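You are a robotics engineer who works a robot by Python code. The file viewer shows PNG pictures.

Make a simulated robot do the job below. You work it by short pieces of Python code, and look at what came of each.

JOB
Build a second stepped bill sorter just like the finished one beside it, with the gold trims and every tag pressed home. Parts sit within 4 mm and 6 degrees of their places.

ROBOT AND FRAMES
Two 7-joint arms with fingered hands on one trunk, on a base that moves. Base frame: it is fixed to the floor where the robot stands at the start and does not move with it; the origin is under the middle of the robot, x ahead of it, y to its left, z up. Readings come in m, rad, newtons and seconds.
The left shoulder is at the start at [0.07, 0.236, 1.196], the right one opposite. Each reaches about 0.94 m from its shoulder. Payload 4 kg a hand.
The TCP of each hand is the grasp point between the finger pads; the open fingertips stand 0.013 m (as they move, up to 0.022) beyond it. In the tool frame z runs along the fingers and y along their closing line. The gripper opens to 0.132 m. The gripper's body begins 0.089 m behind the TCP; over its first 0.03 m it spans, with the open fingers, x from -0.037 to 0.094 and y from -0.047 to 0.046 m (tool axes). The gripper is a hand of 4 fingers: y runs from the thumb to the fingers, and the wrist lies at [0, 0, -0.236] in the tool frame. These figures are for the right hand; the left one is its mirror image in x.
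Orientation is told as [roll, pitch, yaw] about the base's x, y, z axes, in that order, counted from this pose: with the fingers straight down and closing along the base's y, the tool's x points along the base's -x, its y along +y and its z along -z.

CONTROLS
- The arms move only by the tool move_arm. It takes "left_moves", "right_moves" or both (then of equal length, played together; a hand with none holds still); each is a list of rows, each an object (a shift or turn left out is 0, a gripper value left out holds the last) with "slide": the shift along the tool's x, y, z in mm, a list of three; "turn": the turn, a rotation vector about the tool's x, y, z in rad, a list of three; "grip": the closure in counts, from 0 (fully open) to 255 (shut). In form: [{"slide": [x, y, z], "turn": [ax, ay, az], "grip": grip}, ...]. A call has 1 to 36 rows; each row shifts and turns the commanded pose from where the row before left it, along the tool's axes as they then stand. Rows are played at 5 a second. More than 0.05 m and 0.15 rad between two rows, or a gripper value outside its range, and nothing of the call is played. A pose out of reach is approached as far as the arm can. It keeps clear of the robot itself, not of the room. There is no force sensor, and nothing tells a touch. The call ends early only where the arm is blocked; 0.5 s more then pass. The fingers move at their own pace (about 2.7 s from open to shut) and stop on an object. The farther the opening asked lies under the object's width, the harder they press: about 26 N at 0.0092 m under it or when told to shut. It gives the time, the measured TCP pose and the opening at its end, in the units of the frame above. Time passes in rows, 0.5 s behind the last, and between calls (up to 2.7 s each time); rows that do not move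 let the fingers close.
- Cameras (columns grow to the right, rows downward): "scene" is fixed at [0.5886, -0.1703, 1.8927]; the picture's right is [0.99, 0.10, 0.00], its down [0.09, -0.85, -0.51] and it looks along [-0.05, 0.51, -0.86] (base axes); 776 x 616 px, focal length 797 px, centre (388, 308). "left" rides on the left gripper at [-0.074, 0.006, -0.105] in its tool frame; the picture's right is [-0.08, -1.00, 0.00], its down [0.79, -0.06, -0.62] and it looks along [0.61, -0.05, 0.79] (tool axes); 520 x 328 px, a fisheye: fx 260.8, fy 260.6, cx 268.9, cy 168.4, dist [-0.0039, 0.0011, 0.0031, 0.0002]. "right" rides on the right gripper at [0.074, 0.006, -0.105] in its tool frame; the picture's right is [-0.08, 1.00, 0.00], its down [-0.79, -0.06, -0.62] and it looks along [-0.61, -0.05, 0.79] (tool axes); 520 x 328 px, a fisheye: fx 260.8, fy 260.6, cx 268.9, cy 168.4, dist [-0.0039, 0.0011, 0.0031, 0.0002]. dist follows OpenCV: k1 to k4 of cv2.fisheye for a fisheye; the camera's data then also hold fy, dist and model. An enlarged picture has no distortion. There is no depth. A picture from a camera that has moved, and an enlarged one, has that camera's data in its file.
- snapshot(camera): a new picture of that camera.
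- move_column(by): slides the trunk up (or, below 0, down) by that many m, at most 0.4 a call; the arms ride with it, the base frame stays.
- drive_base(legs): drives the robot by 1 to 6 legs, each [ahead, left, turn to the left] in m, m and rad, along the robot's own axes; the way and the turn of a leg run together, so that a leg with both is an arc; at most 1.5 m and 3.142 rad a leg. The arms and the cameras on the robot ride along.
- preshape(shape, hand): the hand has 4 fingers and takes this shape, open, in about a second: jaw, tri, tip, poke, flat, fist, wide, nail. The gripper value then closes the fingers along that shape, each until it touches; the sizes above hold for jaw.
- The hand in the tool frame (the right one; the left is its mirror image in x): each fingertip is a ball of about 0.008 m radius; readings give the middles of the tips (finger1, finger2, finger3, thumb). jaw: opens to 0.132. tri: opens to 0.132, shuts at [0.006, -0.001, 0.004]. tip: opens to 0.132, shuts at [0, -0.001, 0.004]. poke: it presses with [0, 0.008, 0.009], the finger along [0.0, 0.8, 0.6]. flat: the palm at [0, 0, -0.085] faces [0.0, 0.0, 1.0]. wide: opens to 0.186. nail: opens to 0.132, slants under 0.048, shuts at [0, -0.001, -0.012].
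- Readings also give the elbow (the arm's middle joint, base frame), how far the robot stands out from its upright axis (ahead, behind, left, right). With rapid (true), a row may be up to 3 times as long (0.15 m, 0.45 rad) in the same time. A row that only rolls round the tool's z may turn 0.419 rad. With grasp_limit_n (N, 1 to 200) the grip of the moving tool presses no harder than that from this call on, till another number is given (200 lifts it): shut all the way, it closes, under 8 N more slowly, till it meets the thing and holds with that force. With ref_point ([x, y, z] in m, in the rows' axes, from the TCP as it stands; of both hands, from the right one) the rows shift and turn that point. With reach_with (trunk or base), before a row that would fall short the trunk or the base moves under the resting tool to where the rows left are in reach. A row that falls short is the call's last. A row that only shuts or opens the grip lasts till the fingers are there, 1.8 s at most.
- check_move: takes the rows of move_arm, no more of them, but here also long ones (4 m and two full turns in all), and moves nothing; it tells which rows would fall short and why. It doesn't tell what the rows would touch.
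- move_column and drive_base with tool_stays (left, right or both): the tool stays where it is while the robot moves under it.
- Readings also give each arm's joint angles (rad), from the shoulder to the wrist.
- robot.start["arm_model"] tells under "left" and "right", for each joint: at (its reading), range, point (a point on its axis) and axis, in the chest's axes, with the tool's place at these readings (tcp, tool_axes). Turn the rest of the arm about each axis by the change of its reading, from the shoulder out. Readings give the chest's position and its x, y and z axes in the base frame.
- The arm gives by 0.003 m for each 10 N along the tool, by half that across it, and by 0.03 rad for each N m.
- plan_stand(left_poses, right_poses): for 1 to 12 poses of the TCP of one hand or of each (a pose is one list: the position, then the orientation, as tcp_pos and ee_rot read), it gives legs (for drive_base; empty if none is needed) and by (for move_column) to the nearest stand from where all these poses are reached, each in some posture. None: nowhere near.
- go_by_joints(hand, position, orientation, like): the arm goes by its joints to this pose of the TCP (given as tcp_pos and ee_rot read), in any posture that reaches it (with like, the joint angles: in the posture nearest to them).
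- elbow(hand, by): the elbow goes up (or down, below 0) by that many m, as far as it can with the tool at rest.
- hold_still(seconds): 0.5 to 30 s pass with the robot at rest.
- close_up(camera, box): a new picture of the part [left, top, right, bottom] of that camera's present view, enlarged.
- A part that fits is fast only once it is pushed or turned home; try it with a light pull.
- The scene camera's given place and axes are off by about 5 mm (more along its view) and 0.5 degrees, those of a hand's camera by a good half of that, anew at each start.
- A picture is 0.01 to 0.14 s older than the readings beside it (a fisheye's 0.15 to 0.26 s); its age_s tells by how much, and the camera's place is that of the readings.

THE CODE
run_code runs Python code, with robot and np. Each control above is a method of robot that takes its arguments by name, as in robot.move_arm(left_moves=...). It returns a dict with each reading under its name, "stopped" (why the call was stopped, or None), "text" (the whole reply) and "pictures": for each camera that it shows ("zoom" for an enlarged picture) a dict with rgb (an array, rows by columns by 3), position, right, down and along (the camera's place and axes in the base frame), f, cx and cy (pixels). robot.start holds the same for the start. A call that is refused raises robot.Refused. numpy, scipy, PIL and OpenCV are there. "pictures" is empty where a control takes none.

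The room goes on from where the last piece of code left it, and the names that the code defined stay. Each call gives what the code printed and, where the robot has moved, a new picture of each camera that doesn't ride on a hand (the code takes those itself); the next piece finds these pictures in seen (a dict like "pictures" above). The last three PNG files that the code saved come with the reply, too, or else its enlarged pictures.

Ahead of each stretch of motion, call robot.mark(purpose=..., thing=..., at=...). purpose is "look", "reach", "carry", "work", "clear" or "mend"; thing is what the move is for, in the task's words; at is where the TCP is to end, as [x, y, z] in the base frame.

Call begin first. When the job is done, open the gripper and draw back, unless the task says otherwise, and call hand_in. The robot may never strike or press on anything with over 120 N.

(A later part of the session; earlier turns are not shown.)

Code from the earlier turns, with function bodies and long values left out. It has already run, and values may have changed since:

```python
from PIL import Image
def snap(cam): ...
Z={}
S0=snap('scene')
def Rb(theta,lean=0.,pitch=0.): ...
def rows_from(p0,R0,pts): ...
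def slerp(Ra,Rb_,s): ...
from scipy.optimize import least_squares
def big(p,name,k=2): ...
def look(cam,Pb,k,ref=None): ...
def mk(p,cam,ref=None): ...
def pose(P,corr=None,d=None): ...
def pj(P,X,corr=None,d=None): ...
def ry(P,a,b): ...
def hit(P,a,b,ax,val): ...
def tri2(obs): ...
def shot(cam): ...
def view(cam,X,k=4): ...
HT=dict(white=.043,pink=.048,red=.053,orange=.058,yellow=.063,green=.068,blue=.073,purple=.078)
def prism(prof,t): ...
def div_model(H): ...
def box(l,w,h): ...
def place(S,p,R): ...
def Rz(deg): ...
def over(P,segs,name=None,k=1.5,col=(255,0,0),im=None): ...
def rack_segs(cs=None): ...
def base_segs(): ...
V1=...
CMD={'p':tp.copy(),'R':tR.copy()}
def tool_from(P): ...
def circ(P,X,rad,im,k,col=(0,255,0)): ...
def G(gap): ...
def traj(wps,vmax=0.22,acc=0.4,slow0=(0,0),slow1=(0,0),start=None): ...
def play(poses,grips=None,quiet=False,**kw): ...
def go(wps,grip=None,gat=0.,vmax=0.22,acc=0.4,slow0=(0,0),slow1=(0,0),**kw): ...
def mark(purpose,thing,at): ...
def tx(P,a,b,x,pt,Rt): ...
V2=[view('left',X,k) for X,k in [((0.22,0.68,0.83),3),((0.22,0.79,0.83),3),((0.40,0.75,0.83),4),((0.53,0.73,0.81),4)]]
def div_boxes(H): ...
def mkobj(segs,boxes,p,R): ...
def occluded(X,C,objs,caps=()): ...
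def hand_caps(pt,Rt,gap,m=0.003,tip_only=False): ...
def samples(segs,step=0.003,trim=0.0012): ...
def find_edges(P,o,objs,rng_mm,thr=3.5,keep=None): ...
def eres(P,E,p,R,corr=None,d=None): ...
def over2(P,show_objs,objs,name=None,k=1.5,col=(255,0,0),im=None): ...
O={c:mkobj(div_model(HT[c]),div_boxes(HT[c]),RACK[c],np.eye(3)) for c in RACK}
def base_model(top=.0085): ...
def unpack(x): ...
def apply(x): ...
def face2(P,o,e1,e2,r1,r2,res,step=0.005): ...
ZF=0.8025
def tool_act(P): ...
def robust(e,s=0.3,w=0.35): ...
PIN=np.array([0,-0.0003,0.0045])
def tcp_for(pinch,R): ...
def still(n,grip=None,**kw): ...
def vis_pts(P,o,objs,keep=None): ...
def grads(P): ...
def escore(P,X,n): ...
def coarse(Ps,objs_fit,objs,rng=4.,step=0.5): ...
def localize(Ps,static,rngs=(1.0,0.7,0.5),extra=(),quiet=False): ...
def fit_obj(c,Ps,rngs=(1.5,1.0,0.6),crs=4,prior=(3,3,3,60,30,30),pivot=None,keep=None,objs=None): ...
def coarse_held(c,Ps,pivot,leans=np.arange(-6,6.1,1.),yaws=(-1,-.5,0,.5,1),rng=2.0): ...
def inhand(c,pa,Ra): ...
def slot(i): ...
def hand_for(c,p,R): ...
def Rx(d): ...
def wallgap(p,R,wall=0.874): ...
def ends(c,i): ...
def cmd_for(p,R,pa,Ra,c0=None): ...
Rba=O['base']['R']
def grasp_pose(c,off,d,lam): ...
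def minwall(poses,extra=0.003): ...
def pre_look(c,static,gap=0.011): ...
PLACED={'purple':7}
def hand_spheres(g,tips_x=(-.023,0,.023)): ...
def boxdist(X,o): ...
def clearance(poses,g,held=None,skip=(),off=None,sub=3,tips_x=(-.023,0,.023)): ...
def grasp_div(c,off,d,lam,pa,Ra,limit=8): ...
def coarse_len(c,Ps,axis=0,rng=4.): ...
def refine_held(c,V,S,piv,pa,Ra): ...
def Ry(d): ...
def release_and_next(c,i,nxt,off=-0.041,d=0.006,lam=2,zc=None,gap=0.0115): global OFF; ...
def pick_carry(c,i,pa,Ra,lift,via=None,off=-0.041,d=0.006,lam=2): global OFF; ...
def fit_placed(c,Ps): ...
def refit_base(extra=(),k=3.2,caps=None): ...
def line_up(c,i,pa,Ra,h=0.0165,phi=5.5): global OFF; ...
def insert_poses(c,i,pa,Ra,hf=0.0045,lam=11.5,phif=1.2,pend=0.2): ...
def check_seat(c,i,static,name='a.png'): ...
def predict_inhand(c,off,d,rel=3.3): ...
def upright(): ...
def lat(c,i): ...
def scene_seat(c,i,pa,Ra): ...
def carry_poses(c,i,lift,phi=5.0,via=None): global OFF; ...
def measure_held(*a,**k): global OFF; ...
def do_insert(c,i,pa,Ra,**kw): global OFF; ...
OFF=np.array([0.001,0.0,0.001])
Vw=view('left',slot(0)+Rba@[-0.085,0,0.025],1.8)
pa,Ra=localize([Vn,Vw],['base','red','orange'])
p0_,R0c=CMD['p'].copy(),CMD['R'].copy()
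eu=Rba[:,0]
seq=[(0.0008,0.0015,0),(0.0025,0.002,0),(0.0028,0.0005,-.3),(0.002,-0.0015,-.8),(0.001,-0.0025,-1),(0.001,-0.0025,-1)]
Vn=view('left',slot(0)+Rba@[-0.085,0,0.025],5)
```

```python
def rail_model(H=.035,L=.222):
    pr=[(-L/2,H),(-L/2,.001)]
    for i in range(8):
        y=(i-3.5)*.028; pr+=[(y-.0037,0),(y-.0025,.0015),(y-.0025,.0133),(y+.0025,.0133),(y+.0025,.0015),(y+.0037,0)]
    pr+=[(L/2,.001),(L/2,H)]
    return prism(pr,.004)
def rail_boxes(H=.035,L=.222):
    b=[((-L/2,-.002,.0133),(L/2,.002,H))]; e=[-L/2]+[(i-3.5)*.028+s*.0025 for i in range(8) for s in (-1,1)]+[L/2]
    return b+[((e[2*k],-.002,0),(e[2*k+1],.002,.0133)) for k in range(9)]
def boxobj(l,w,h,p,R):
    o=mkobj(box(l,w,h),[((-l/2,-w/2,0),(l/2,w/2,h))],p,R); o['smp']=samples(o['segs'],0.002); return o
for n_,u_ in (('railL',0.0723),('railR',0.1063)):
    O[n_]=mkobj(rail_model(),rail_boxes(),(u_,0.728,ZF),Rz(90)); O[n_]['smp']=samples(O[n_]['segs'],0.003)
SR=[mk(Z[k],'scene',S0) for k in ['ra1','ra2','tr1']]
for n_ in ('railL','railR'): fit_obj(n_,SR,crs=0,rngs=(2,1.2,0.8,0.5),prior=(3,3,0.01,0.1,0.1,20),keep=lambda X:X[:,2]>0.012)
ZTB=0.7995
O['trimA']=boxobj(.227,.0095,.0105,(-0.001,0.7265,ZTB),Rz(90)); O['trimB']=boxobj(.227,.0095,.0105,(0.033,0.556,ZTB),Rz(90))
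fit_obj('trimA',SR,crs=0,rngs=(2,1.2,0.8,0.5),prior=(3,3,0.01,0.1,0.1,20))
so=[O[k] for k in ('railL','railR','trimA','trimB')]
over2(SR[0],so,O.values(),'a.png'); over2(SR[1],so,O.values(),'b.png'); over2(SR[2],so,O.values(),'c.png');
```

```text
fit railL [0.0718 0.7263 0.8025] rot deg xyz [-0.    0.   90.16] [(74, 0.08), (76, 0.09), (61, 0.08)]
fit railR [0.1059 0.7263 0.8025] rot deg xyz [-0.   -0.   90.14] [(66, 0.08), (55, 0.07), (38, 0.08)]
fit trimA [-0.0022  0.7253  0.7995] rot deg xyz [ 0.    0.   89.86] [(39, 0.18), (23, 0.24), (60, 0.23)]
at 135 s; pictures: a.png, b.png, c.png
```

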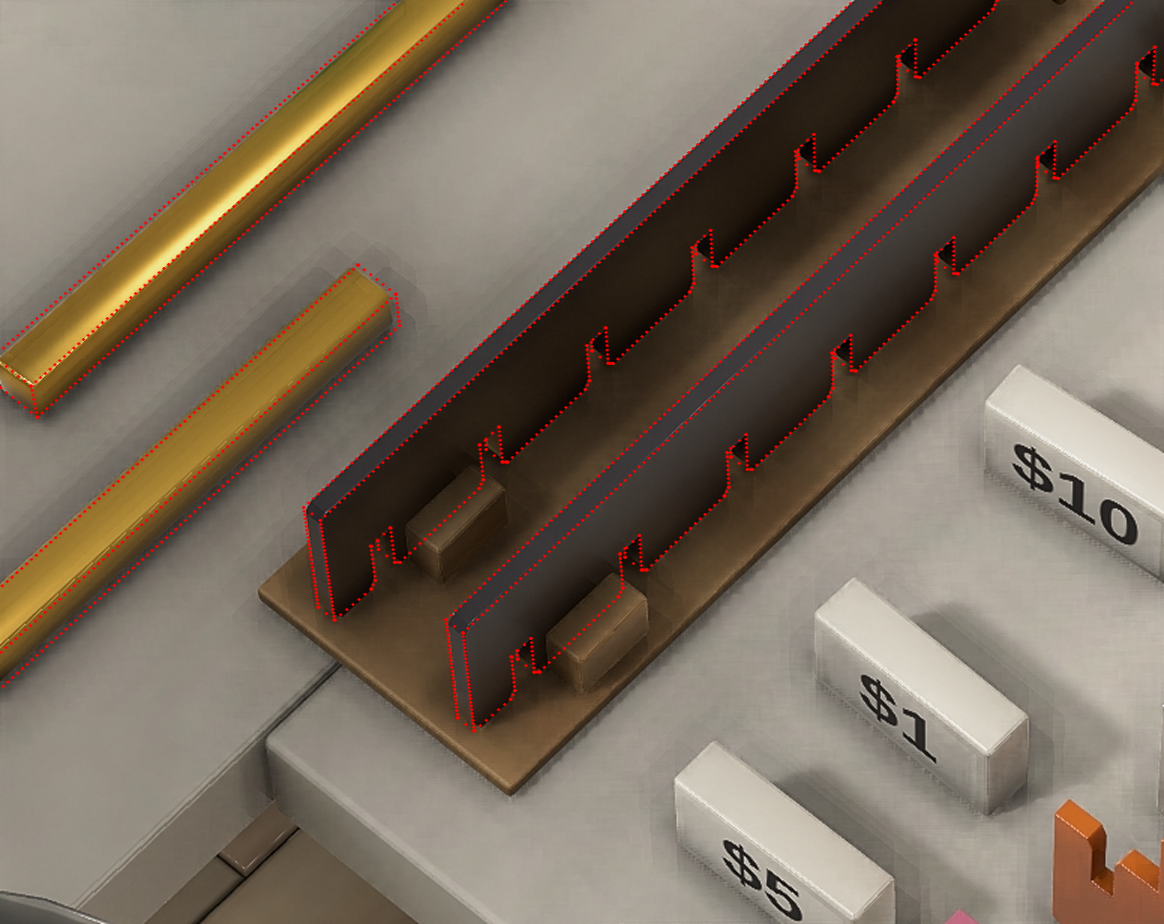

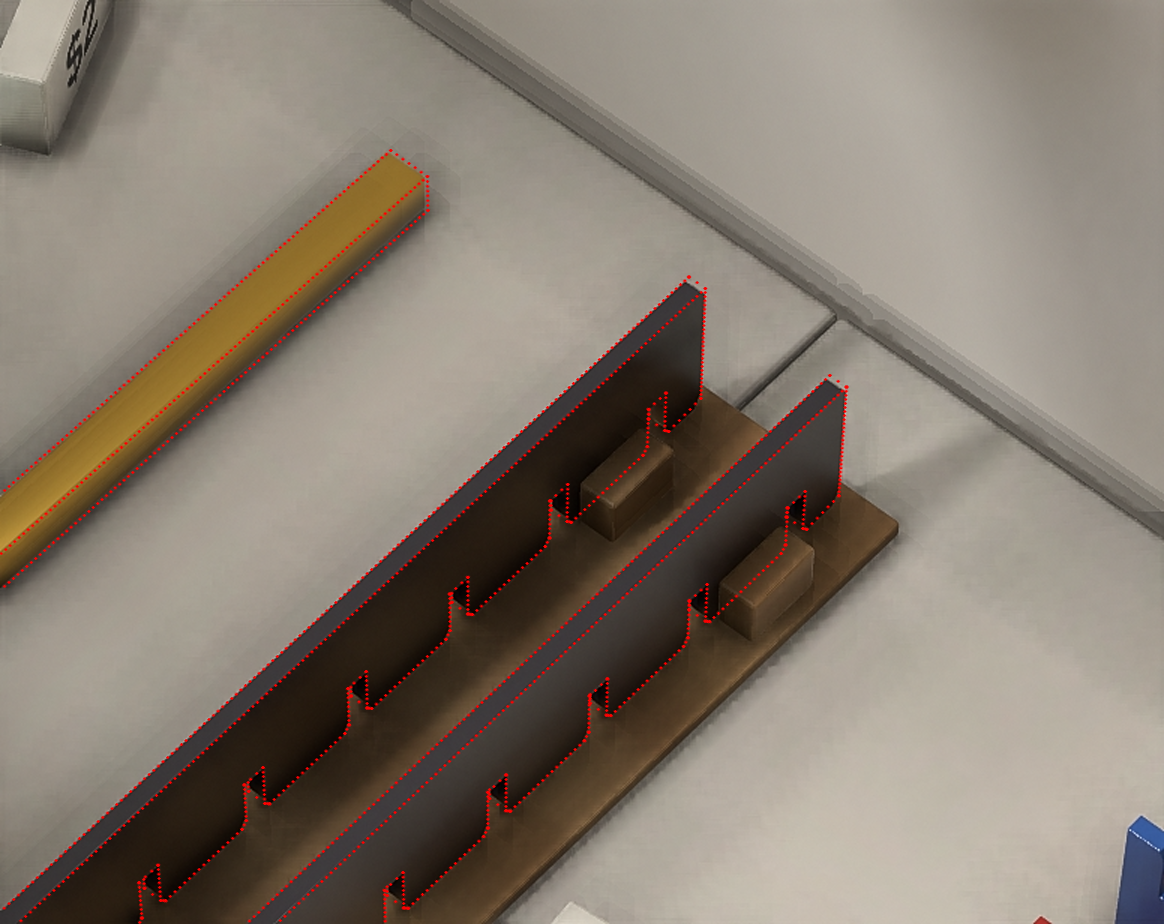

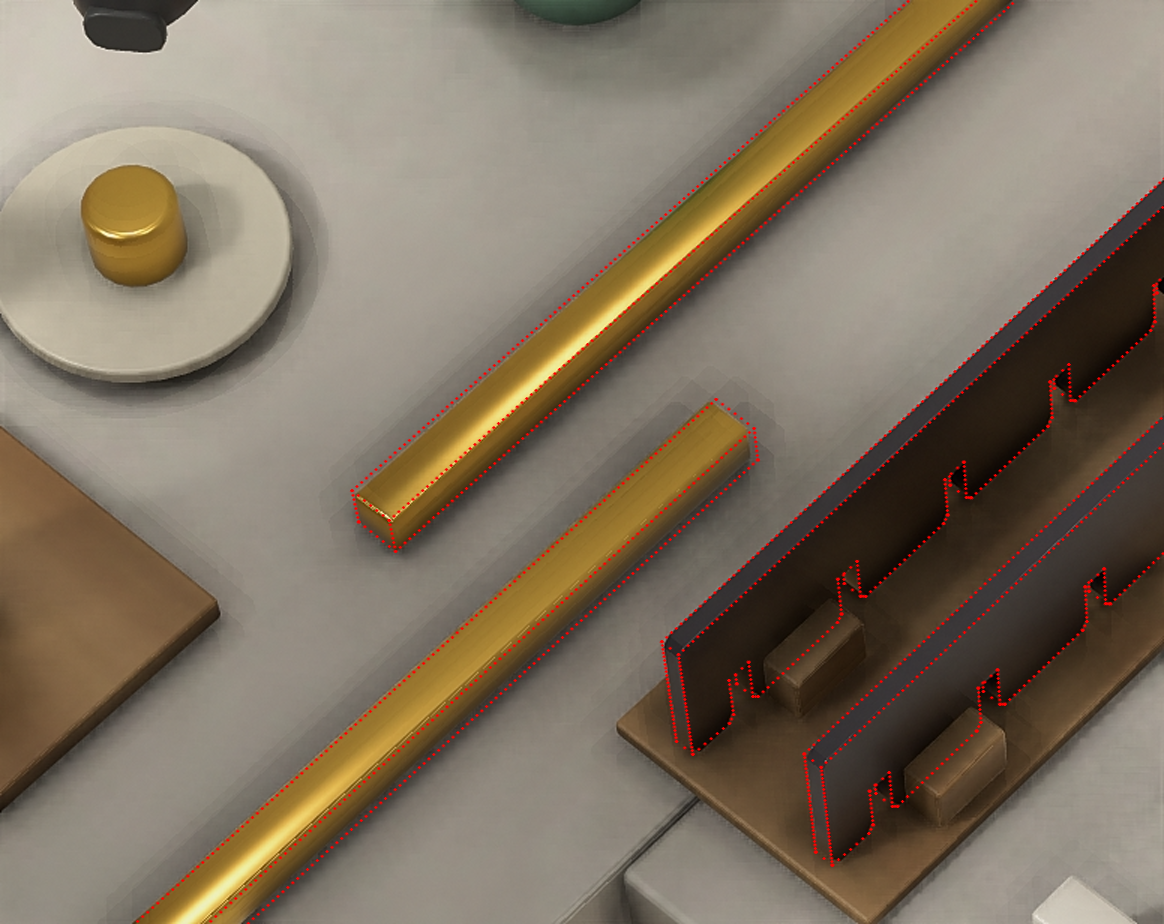

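```python
TW,TH,TL=.0090,.0095,.2265
for n_ in ('trimA','trimB'): O[n_]=boxobj(TL,TW,TH,O[n_]['p'],O[n_]['R'])
fit_obj('trimA',SR,crs=0,rngs=(1.2,0.8,0.5),prior=(3,3,0.01,0.1,0.1,20))
SM=[view('scene',(0.69,0.66,0.84),6),view('scene',(0.70,0.80,0.85),6),view('scene',(0.76,0.68,0.87),6)]
MO={}
order=['white','pink','red','orange','yellow','green','blue','purple']
def model_objs(mp,yaw,hrail=0.011,htrim=0.0395,htag=0.0,TG=(.042,.011,.022)):
    R=Rz(yaw); M={}
    for i,c in enumerate(order):
        p=mp+R@[0,(i-3.5)*.028,0]; M[c]=mkobj(div_model(HT[c]),div_boxes(HT[c]),p,R); M['t'+c]=boxobj(*TG,p+[0,0,HT[c]+htag],R)
    M['rail']=mkobj(rail_model(),rail_boxes(),mp+R@[-.084,0,hrail],R@Rz(90)); M['trim']=boxobj(TL,TW,TH,mp+R@[-.084,0,htrim],R@Rz(90))
    M['base']=mkobj(base_model(),[((-.1,-.113,0),(.1,.113,.0095))],mp+[0,0,0.0015],R)
    return M
mp=np.array([0.7655,0.7275,ZF]); MO=model_objs(mp,0.15)
Ps=SM+[V1[3],V2[3]]
for P in (V1[3],V2[3]): P['caps']=P.get('caps',())
y=np.zeros(3)
t,q_=coarse(SM,[MO[c] for c in order],list(MO.values()),5); print(t,q_); 
t=t-[0,0,t[2]]+np.array([0.1,0.46,0])*t[2]; mp=mp+t
for rng in (2,1.2,0.8,0.5):
    MO=model_objs(mp+[y[0]*1e-3,y[1]*1e-3,0],0.15+y[2]*.1)
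    obs=[(P,i,find_edges(P,MO[c],MO.values(),rng,keep=lambda X:X[:,2]>0.013)) for P in Ps for i,c in enumerate(order)]; obs=[a for a in obs if a[2]]
    def fn(y):
        R=Rz(0.15+y[2]*.1); p=mp+[y[0]*1e-3,y[1]*1e-3,0]
        return np.concatenate([robust(eres(P,E,p+R@[0,(i-3.5)*.028,0],R)) for P,i,E in obs])
    y=least_squares(fn,y).x
mp=mp+[y[0]*1e-3,y[1]*1e-3,0]; myaw=0.15+y[2]*.1; print(mp,myaw); MO=model_objs(mp,myaw)
so=[v for k,v in MO.items() if k!='base']
over2(SM[0],so,MO.values(),'a.png'); over2(SM[2],so,MO.values(),'b.png'); im=over2(V1[3],so,MO.values(),k=4); Image.fromarray(im[1250:1900,480:1700]).save('c.png')
```

```text
fit trimA [-0.0025  0.7252  0.7995] rot deg xyz [-0.   -0.   90.14] [(46, 0.16), (34, 0.11), (72, 0.15)]
[ 0.     -0.0005  0.001 ] 2.6511199247337487
[0.7656 0.7275 0.8025] 0.20288326159206793
at 135 s; pictures: a.png, b.png, c.png
```

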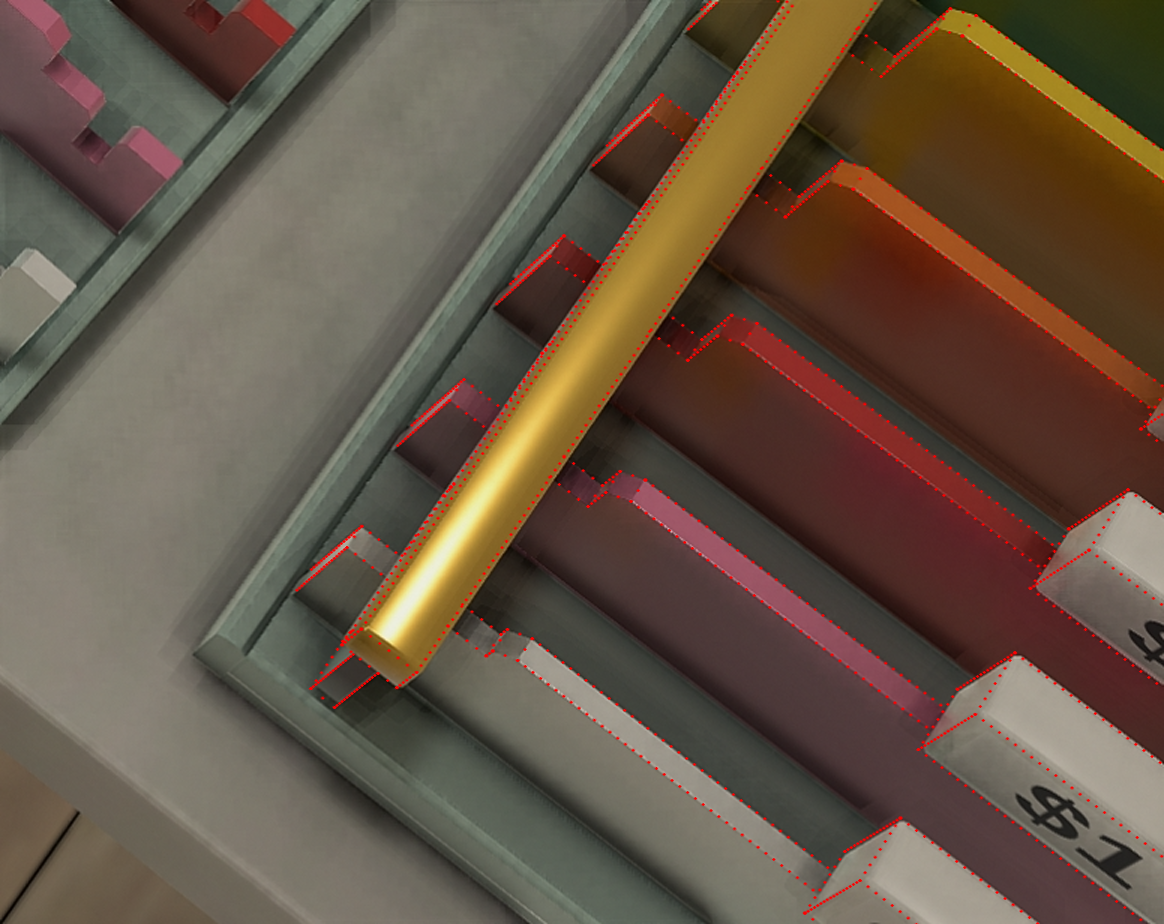

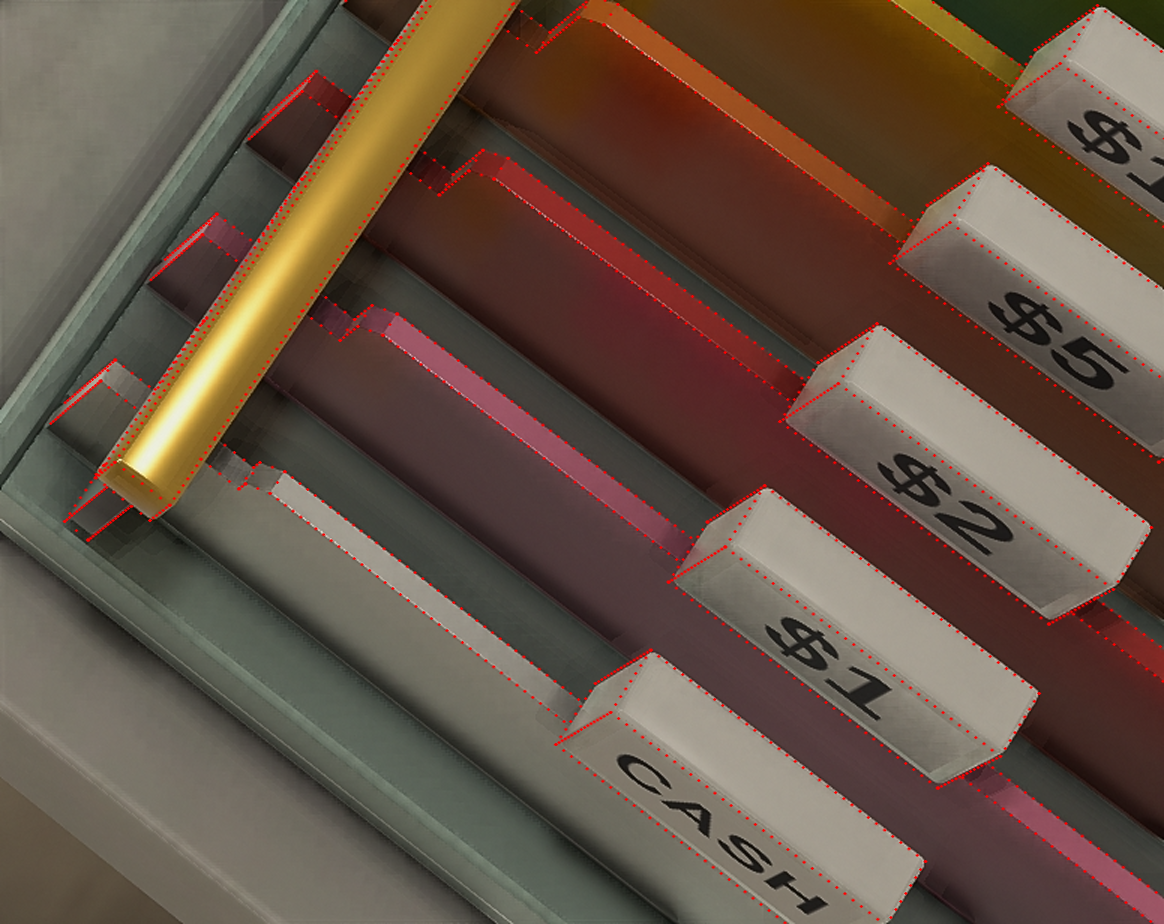

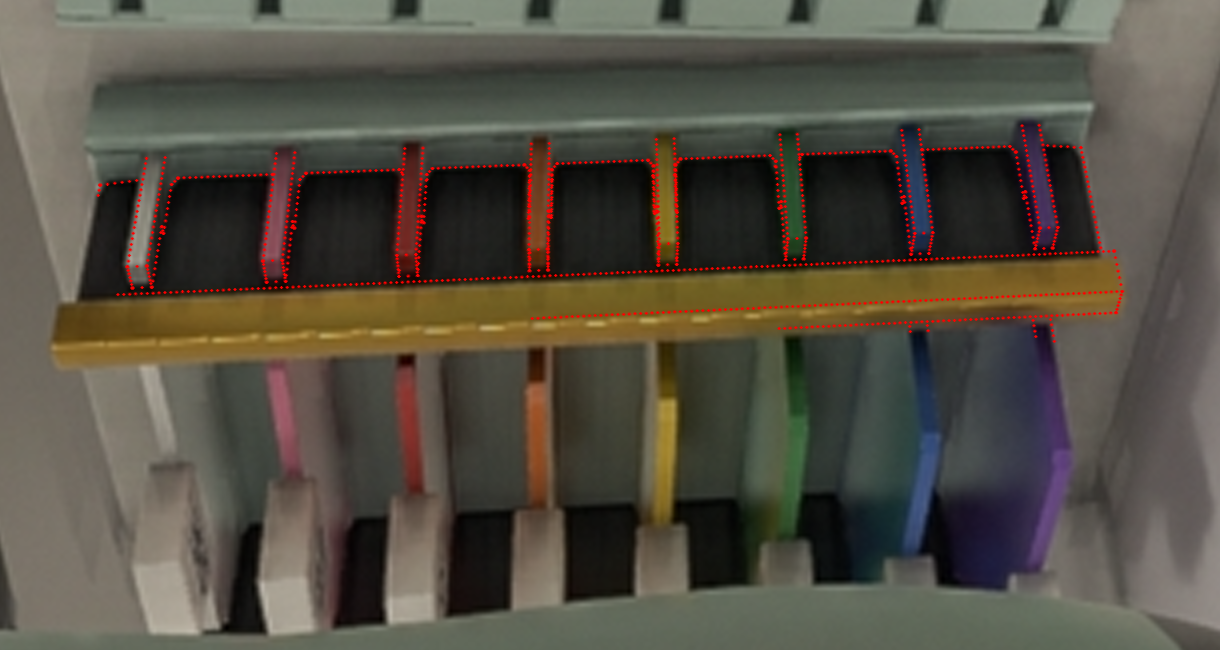

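```python
def Rt(theta,lam=0.,tilt=0.):
    """theta: yaw; lam: top toward the fingers' side; tilt: top away from the camera's side"""
    return Rz(theta-180)@Ry(tilt)@Rb(180,lam)
PLACED['white']=0; O['white']['p']=slot(0); O['white']['R']=Rba.copy()
O['holder']=mkobj(np.zeros((0,2,3)),[((-.0315,-.113,-.003),(.0315,.113,0))]+[((a-.0105,b-.009,0),(a-.0023,b+.009,.011)) for a in (-.017,.017) for b in (-.083,.083)]+[((a+.0023,b-.009,0),(a+.0105,b+.009,.011)) for a in (-.017,.017) for b in (-.083,.083)],(0.0889,0.7263,ZF),np.eye(3))
TG=(.042,.011,.022)
Sk=[mk(Z['k1'],'scene',S0),mk(Z['ra1'],'scene',S0),mk(Z['s_t'],'scene',S0)]
St=view('scene',(0.16,0.67,0.81),6)
for n_,(a,b,yw) in {'$10':(0.159,0.7255,3.8),'$1':(0.162,0.670,0),'$5':(0.166,0.626,0),'$100':(-0.117,0.820,76),'$2':(-0.083,0.818,113)}.items():
    O[n_]=boxobj(*TG,(a,b,ZTB),Rz(yw))
Rg=Rt(90.15,10); pin=O['railL']['p']+[0,0,0.035-0.0058]; pg=tcp_for(pin,Rg); OFF=np.array([0.0,0.001,0.001]); pre=pg+[0,0,0.018]-OFF
print('grasp',clearance([(pg,Rg)],0.011,skip=['railL'],off=np.zeros(3)))
p0_,R0c=CMD['p'].copy(),CMD['R'].copy()
poses,fr=traj([(p0_+[0,-0.001,0.032],R0c,0.014),(np.array([0.13,0.72,0.895]),slerp(R0c,Rg,0.93),0.04),(pre+[0,0,0.018],Rg,0.014),(pre,Rg)],vmax=0.22,slow0=(0.010,0.04),slow1=(0.006,0.04))
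print(len(poses),clearance(poses[2:],0.010))
ck=robot.check_move(left_moves=rows_from(CMD['p'],CMD['R'],[(p,R,None) for p,R in poses])); print(ck['text'])
if 'every row' in ck['text']:
    mark('clear','white divider',p0_); play([(p0_,R0c)]*2,[G(0.0085)]*2,quiet=True)
    mark('reach','left dark rail',pg); r=play(poses+[poses[-1]],[None]*3+[G(0.0115)]*(len(poses)-2))
    big(snap('left'),'a.png')
```

```text
grasp {'railR': np.float64(3.0)}
17 {'railL': np.float64(6.5)}
every row is in reach
left fingertips at the last pose, as now bent (base frame): [[0.487, 0.572, 0.846], [0.474, 0.553, 0.846], [0.461, 0.534, 0.845], [0.488, 0.543, 0.85]]
t 140.7 stop None tcp [0.0712 0.7265 0.851 ] dev mm [ 0.6  1.2 -2.1] rot dev deg [-0.17 -0.08  0.18] gap 0.0118 q [ 1.69  1.54 -2.12  1.79 -1.06  0.06 -2.53]
at 141 s; pictures: scene, a.png
```

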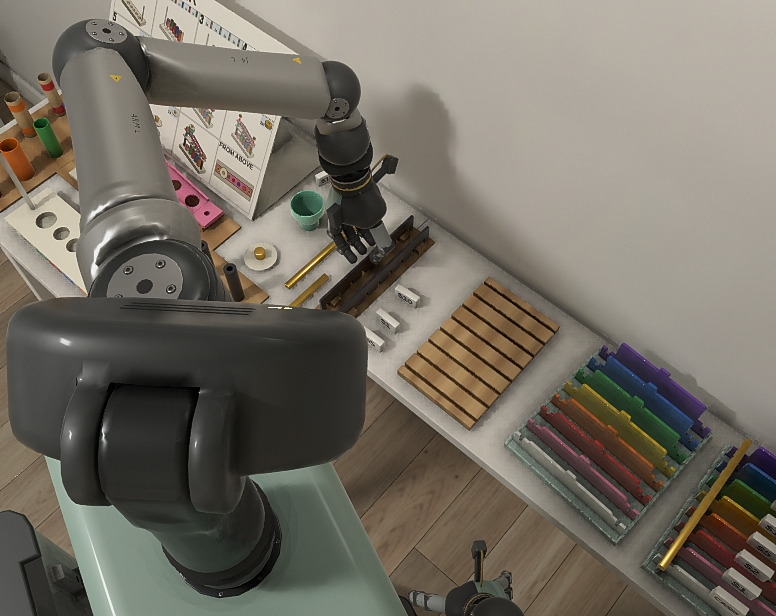

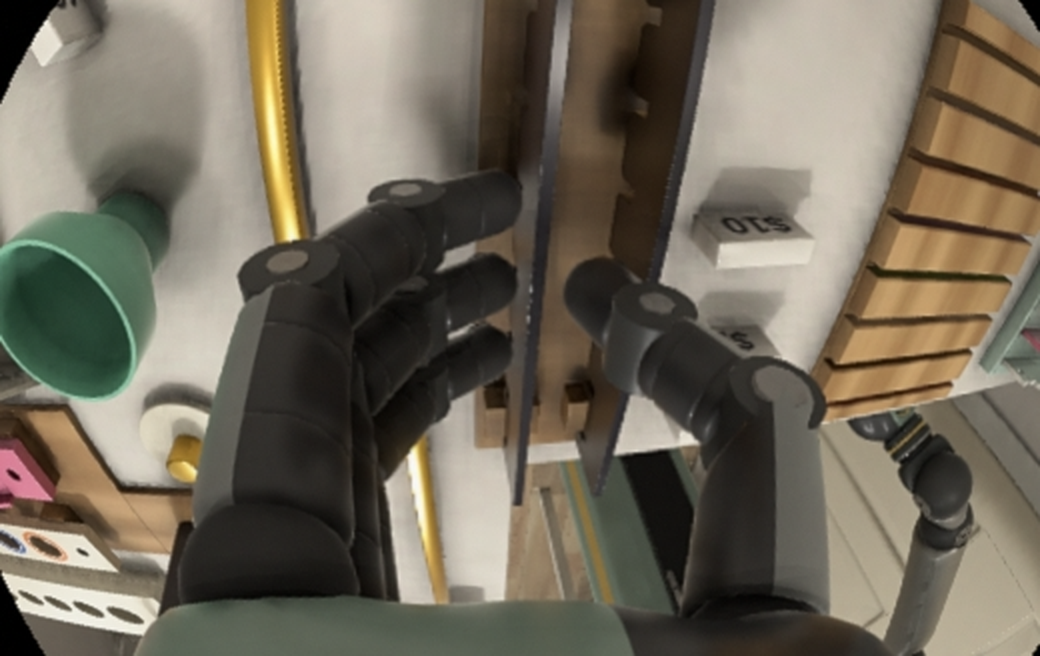

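```python
V=[view('left',X,k) for X,k in [(CMD['p']+CMD['R']@[0.02,0,0.0],2.5),(CMD['p']+CMD['R']@[-0.06,0,0.05],1.8)]]
for P in V: P['caps']=hand_caps(*tool_from(P),0.0115,0.002)
pa,Ra=localize(V,['railL','railR'])
over2(V[0],[O[k] for k in ('railL','railR')],O.values(),'a.png',k=1.3); over2(V[1],[O[k] for k in ('railL','railR','trimA','$10')],O.values(),'b.png',k=1.3)
S6=[view('scene',O['base']['p']+Rba@[a,b,0.03],6) for a,b in [(-.06,-.06),(.06,-.06),(-.06,.06),(.06,.06)]]
for c in order: fit_placed(c,S6)
upright()
S=view('scene',O['base']['p']+[0,0,0.02],3.2); over2(S,[O[k] for k in PLACED],O.values(),'c.png',k=1);
```

```text
localize q 1.96 d [-2.75  0.72 -0.91 -0.14  0.7  -0.68] n 270 med 0.11 act-cmd mm [-2.1   0.84  0.09] deg [-0.15 -0.18  0.09]
fit white [0.5256 0.6364 0.8025] rot deg xyz [-0.09 -0.   -4.15] [(103, 0.05), (133, 0.06)]
    white in slot [-0.61 -0.01  0.05] [-0.09 -0.    0.02]
fit pink [0.5281 0.6643 0.8026] rot deg xyz [-0.1  -0.01 -4.16] [(124, 0.05), (150, 0.07), (2, 0.05), (1, 0.03)]
    pink in slot [-0.19 -0.02  0.05] [-0.1  -0.01  0.02]
fit red [0.5298 0.6923 0.8026] rot deg xyz [-0.33 -0.03 -4.16] [(125, 0.05), (129, 0.08), (53, 0.05), (34, 0.01)]
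    red in slot [-0.47 -0.01  0.06] [-0.33 -0.03  0.01]
fit orange [0.5318 0.7202 0.8026] rot deg xyz [-0.41 -0.04 -4.15] [(102, 0.06), (103, 0.08), (90, 0.05), (107, 0.07)]
    orange in slot [-0.52  0.01  0.14] [-0.41 -0.04  0.03]
fit yellow [0.5337 0.7481 0.8026] rot deg xyz [-0.37 -0.05 -4.15] [(75, 0.03), (86, 0.09), (122, 0.04), (152, 0.06)]
    yellow in slot [-0.68 -0.01  0.14] [-0.37 -0.05  0.02]
fit green [0.5356 0.7761 0.8026] rot deg xyz [-0.39 -0.03 -4.15] [(4, 0.04), (42, 0.19), (134, 0.05), (155, 0.08)]
    green in slot [-0.8   0.03  0.09] [-0.39 -0.03  0.02]
fit blue [0.5381 0.804  0.8026] rot deg xyz [-0.37 -0.02 -4.16] [(127, 0.07), (127, 0.08)]
    blue in slot [-0.34  0.02  0.1 ] [-0.37 -0.02  0.02]
fit purple [0.5403 0.8319 0.8026] rot deg xyz [-0.4  -0.05 -4.17] [(102, 0.06), (109, 0.08)]
    purple in slot [-0.19  0.    0.1 ] [-0.4  -0.05  0.  ]
at 141 s; pictures: a.png, b.png, c.png
```

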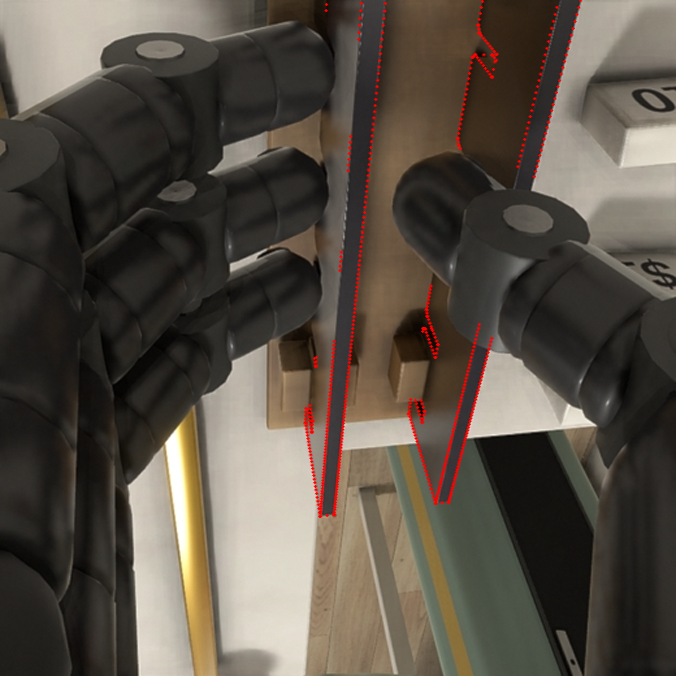

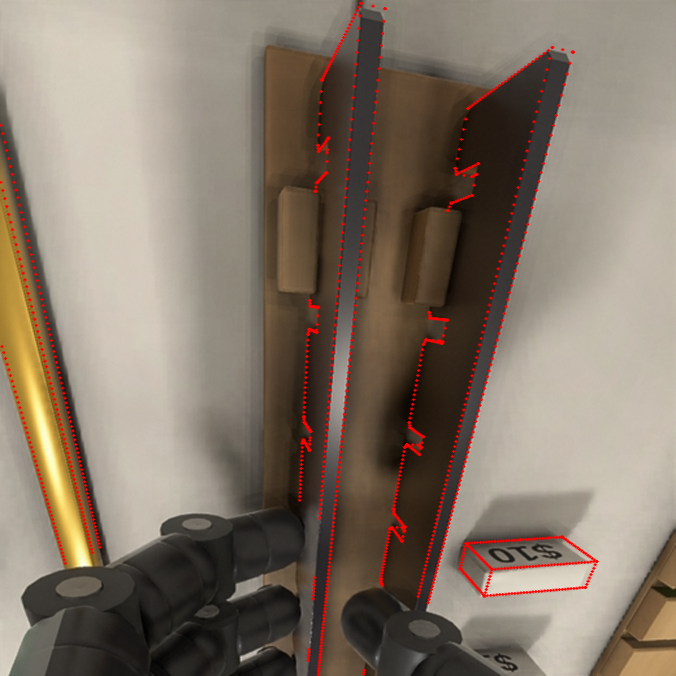

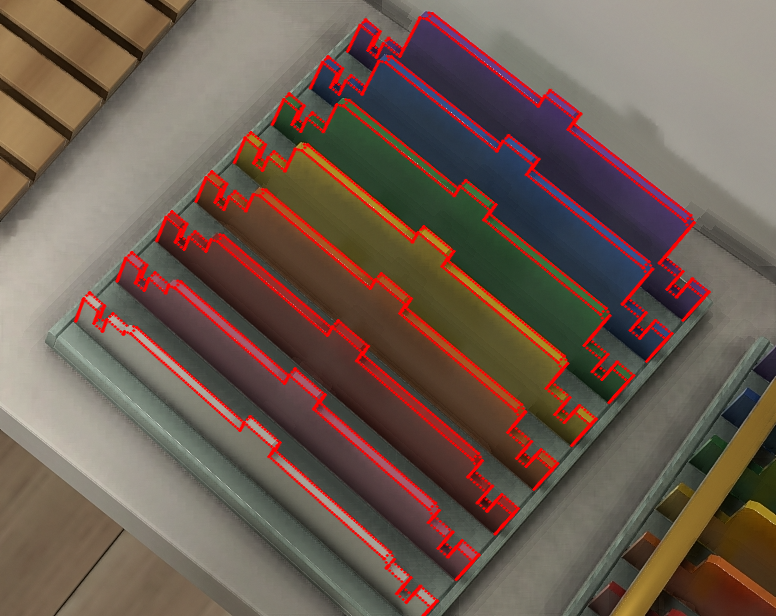

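```python
def seat_rail(s): return O['base']['p']*[1,1,0]+[0,0,ZF]+Rba@[s*0.084-0.00048,0,0], Rba@Rz(90*s)
def set_inhand(c,pin,rel=3.3):
    O[c]['hR']=Rb(180).T@Rx(rel); O[c]['hp']=PIN+[0,0.0006,0]-O[c]['hR']@np.array(pin); O[c]['piv']=np.array(pin)
def descend_close(c,thing,pg,Rg,pa,Ra,gap,limit,nclose=2,**kw):
    pc,Rc=cmd_for(pg,Rg,pa,Ra); dz=CMD['p'][2]-pc[2]
    poses,_=traj([(pc+[0,0,0.65*dz],Rc,0.003),(pc,Rc)],vmax=0.04)
    print('grasp clearance',clearance(poses,gap,skip=[c],off=pa-CMD['p'],**kw))
    mark('reach',thing,pg)
    return play(poses+[poses[-1]]*nclose,[None]*len(poses)+[255]*nclose,grasp_limit_n=limit)
c='railL'; O[c]['R']=O[c]['R']@Rz(180)
descend_close(c,'left dark rail',pg,Rg,pa,Ra,0.011,8); set_inhand(c,[0,0,0.029])
ps,Rs_=seat_rail(-1); OFF=np.array([0.001,0.0015,0.0008])
ph,Rh=hand_for(c,ps+[0,0,0.044],Rs_); ph=ph-OFF; p0_,R0c=CMD['p'].copy(),CMD['R'].copy()
wps=[(p0_+[-0.001,0,0.006],Ry(3)@R0c,0.002),(p0_+[-0.002,0,0.016],Ry(9)@R0c,0.005),(p0_+[0.0,0,0.066],Ry(12)@R0c,0.02),(ph+[0,0,0.018],Rh,0.015),(ph,Rh)]
poses=traj(wps,vmax=0.22,slow0=(0.025,0.06),slow1=(0.008,0.04))[0]
cl=clearance(poses[3:],0.0,c,skip=['holder']); print(len(poses),cl)
def measure_long(c,static,ps,Rs_,gap=0.0,leans=np.arange(-4,4.1,1),ztop=0.03):
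    o=O[c]; piv=o['piv']
    V=[view('left',X,k) for X,k in [(CMD['p']+CMD['R']@[0.03,0,0.0],2.2),(CMD['p']+CMD['R']@[-0.07,0,0.03],1.7)]]
    for P in V: P['caps']=hand_caps(*tool_from(P),gap,0.002)
    o['p']=CMD['p']+OFF+CMD['R']@o['hp']; o['R']=CMD['R']@o['hR']
    pa,Ra=localize(V,static)
    o['p']=pa+Ra@o['hp']; o['R']=Ra@o['hR']
    S6=[view('scene',o['p']+Rba@[0,s*0.07,0.01],6) for s in (-1,1)]
    for P in S6: P['caps']=hand_caps(pa,Ra,gap,0.001)
    coarse_held(c,V+S6,piv,leans=leans,yaws=(-1.5,-1,-.5,0,.5,1,1.5),rng=1.5)
    refine_held(c,V+[S6[0]],S6[1],piv,pa,Ra); ends_long(c,ps)
    so=[o]+[O[s] for s in static]
    a=over2(V[0],so,O.values(),k=1.15); b=over2(V[1],so,O.values(),k=1.15); Image.fromarray(np.hstack([a,b])).save('a.png')
    over2(S6[0],[o],O.values(),'b.png',k=1.2); over2(S6[1],[o],O.values(),'c.png',k=1.2)
    return pa,Ra
def ends_long(c,ps):
    o=O[c]; out=[]
    for s in (-1,1):
        e=Rba.T@(o['p']+o['R']@[s*.098,0,0]-ps)*1e3; e[1]-=np.sign(e[1])*98; out.append((s*o['R'][1,0],e))
    out.sort(key=lambda a:a[0]); print('  front',np.round(out[0][1],2),'back',np.round(out[1][1],2),'lean(top to +u) %.2f'%np.degrees((Rba.T@o['R'])[0,2])); return out[0][1],out[1][1]
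if not any(v<2.5 for v in cl.values()):
    mark('carry','left dark rail',ph-[0,0,0.033]); play(poses+[poses[-1]])
    pa,Ra=measure_long(c,order+['base'],ps,Rs_)
```

```text
grasp clearance {'railR': np.float64(3.0)}
t 142.7 stop None tcp [0.0723 0.7275 0.8344] dev mm [-0.5  2.1 -1.6] rot dev deg [-0.09  0.08  0.27] gap 0.0011 q [ 1.65  1.51 -2.13  1.78 -1.    0.05 -2.53]
16 {'held-pink': np.float64(7.3), 'held-orange': np.float64(7.4), 'held-white': np.float64(7.4), 'held-green': np.float64(7.3), 'held-purple': np.float64(7.3), 'held-red': np.float64(7.4), 'held-blue': np.float64(7.4), 'yellow': np.float64(7.2), 'held-yellow': np.float64(7.3)}
t 147.1 stop None tcp [0.4504 0.74   0.878 ] dev mm [ 1.7  1.2 -1.2] rot dev deg [-0.08 -0.37  0.07] gap 0.0006 q [ 1.65  0.44 -2.    1.6  -1.23  0.05 -1.68]
localize q 1.77 d [-1.12 -0.17 -2.07  0.34  0.19  0.11] n 571 med 0.10 act-cmd mm [-0.73  1.95  0.83] deg [-0.02 -0.38  0.11]
du 0.0 fit railL [0.4476 0.741  0.848 ] rot deg xyz [ -0.26  -0.83 -94.35] [(40, 0.12), (33, 0.09), (96, 0.07), (33, 0.08)]
du 0.0 fit railL [0.4476 0.7408 0.8479] rot deg xyz [ -0.21  -1.19 -94.33] [(40, 0.14), (34, 0.09), (98, 0.08), (35, 0.08)]
pinch in part [ 0.6  0.3 27.6] rel rot [-1.39 -2.61 -0.17]
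  front [-1.69  0.35 47.46] back [-1.28  0.32 43.39] lean(top to +u) 0.21
at 147 s; pictures: scene, a.png, b.png, c.png
```

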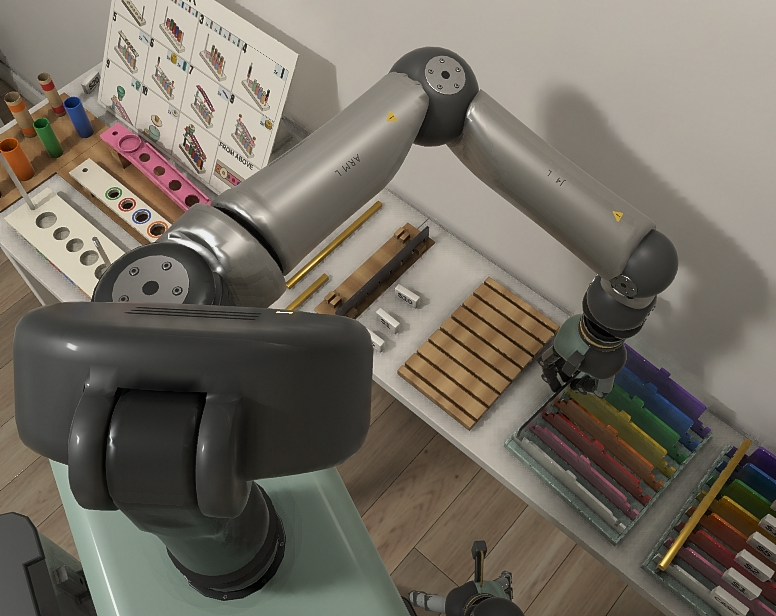

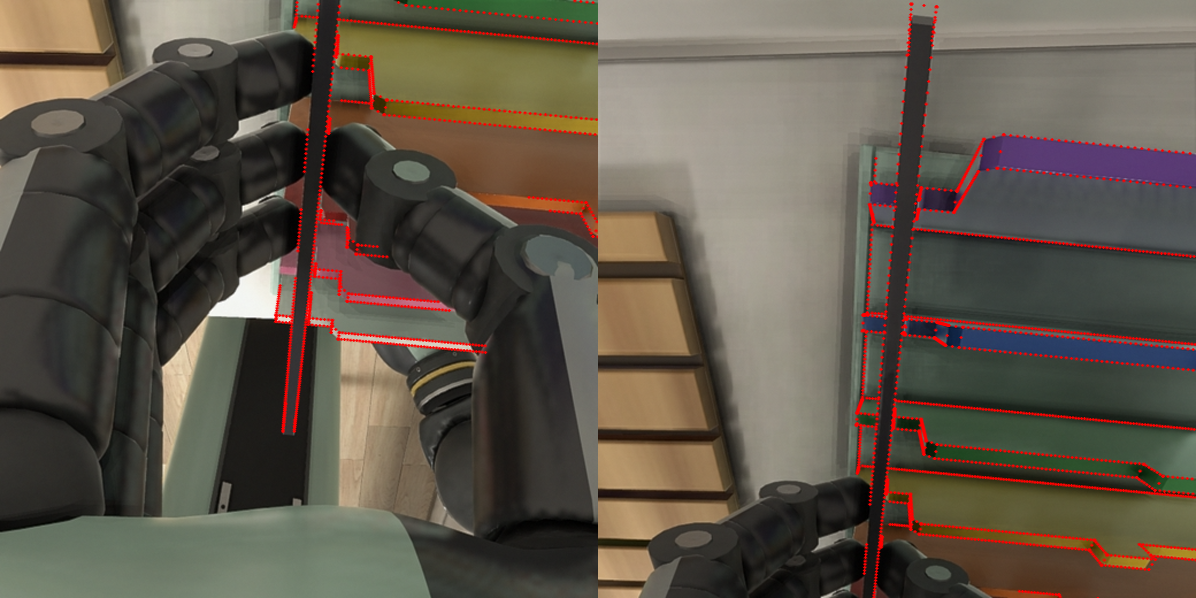

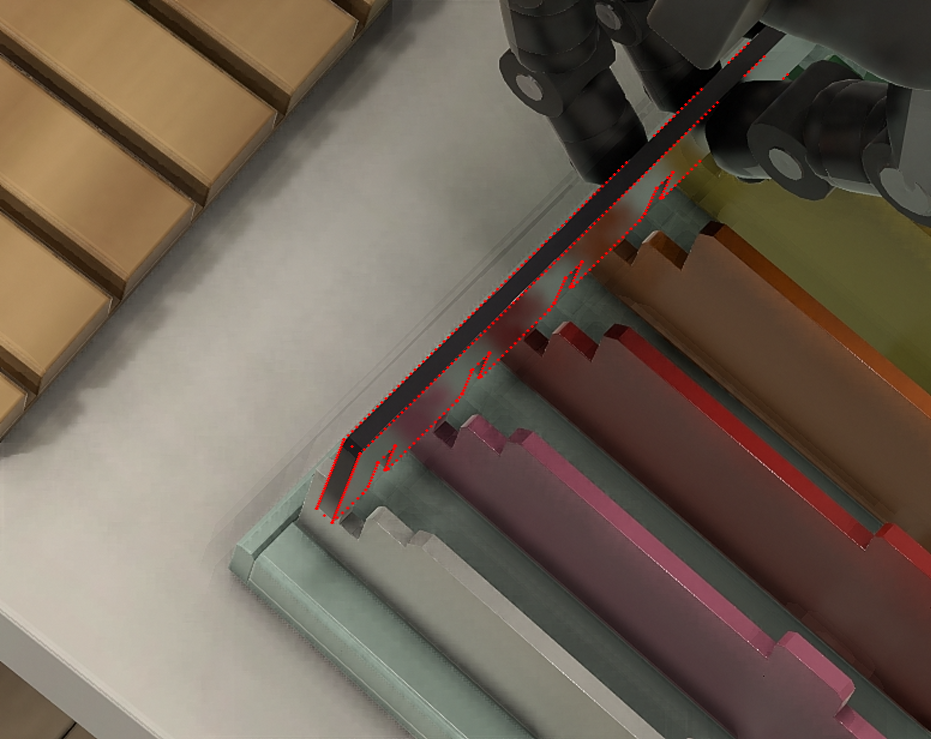

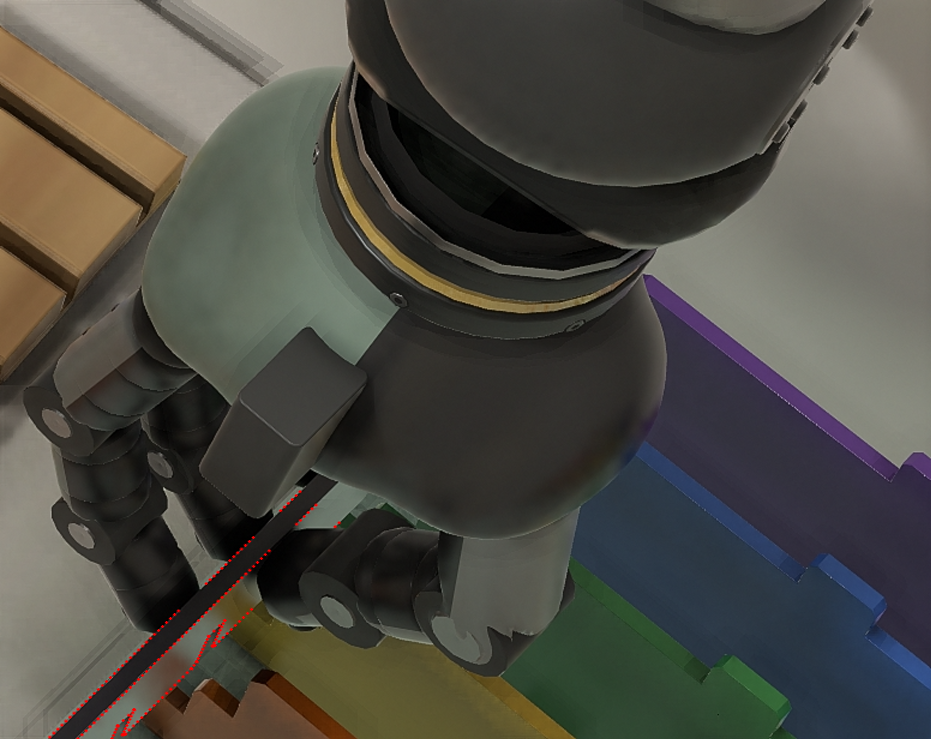

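```python
def rail_model(H=.035,L=.222):
    pr=[(-L/2+.0012,H),(-L/2,H-.0012),(-L/2,.001)]
    for i in range(8):
        y=(i-3.5)*.028; pr+=[(y-.0037,0),(y-.0025,.0015),(y-.0025,.0133),(y+.0025,.0133),(y+.0025,.0015),(y+.0037,0)]
    pr+=[(L/2,.001),(L/2,H-.0012),(L/2-.0012,H)]
    return prism(pr,.004)
def dense_samples(segs,step=0.003,axis=0):
    X,D=samples(segs,step); m=np.array([abs((b-a)[axis])<1e-6 and (np.abs(a[axis])>0.105 or np.abs(segs[:,:,axis]).max()<0.05) for a,b in segs])
    X2,D2=samples(segs[m],0.0004,0.0006); return np.r_[X,X2],np.r_[D,D2]
for n_ in ('railL','railR'): O[n_]['segs']=rail_model(); O[n_]['smp']=dense_samples(O[n_]['segs'])
def measure_long(c,static,ps,Rs_,gap=0.0,leans=np.arange(-4,4.1,1),search=True,htop=0.035):
    o=O[c]; piv=o['piv']
    o['p']=CMD['p']+OFF+CMD['R']@o['hp']; o['R']=CMD['R']@o['hR']
    E=[o['p']+o['R']@[s*.111,0,htop] for s in (-1,1)]; E.sort(key=lambda e:(CMD['R'].T@e)[0])
    V=[view('left',X,k) for X,k in [(CMD['p']+CMD['R']@[0.03,0,0.0],2.2),(CMD['p']+CMD['R']@[-0.07,0,0.03],1.7),(E[1],5)]]
    for P in V: P['caps']=hand_caps(*tool_from(P),gap,0.001)
    pa,Ra=localize(V,static)
    o['p']=pa+Ra@o['hp']; o['R']=Ra@o['hR']
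    S6=[view('scene',o['p']+Rba@[0,s*0.07,0.01],6) for s in (-1,1)]
    for P in S6: P['caps']=hand_caps(pa,Ra,gap,0.001)
    if search: coarse_held(c,V+S6,piv,leans=leans,yaws=(-1.5,-1,-.5,0,.5,1,1.5),rng=1.5)
    # pitch / length search
    objs=list(O.values()); L=[(P,)+vis_pts(P,o,objs)[1:] for P in V+S6]; c0=o['p']+o['R']@piv; best=(-1,)
    g=np.arange(-3,3.01,0.5)*1e-3; T_=np.array([o['R']@[a,0,b] for a in g for b in g])
    for pi in np.arange(-3,3.01,0.25):
        R=o['R']@Ry(pi); p=c0-R@piv; sc=sum(escore(P,(Xl@R.T+p)[None]+T_[:,None],n) for P,n,Xl in L if len(Xl))
        if sc.max()>best[0]: best=(sc.max(),p+T_[sc.argmax()],R)
    o['p'],o['R']=best[1:]
    fit_obj(c,V+S6,rngs=(1.0,0.7,0.5),crs=0,pivot=piv); inhand(c,pa,Ra); ends_long(c,ps)
    so=[o]+[O[s] for s in static]
    a=over2(V[2],so,O.values(),k=1.15); b=over2(V[1],so,O.values(),k=1.15); Image.fromarray(np.hstack([a,b])).save('a.png')
    over2(S6[0],[o],O.values(),'b.png',k=1.2)
    return pa,Ra
OFF=pa-CMD['p']
pa,Ra=measure_long(c,order+['base'],ps,Rs_,search=False)
```

```text
localize q 1.81 d [-1.1  -0.19 -2.07  0.35 -0.12  0.38] n 624 med 0.11 act-cmd mm [-0.75  1.96  0.81] deg [-0.02 -0.37  0.09]
fit railL [0.4476 0.7406 0.8472] rot deg xyz [ -0.25  -2.34 -94.35] [(56, 0.2), (68, 0.07), (34, 0.11), (169, 0.11), (34, 0.09)]
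pinch in part [ 1.   0.2 28.2] rel rot [-2.53 -2.5  -0.12]
  front [-1.77  0.25 48.74] back [-1.27  0.12 40.74] lean(top to +u) 0.25
at 147 s; pictures: a.png, b.png
```

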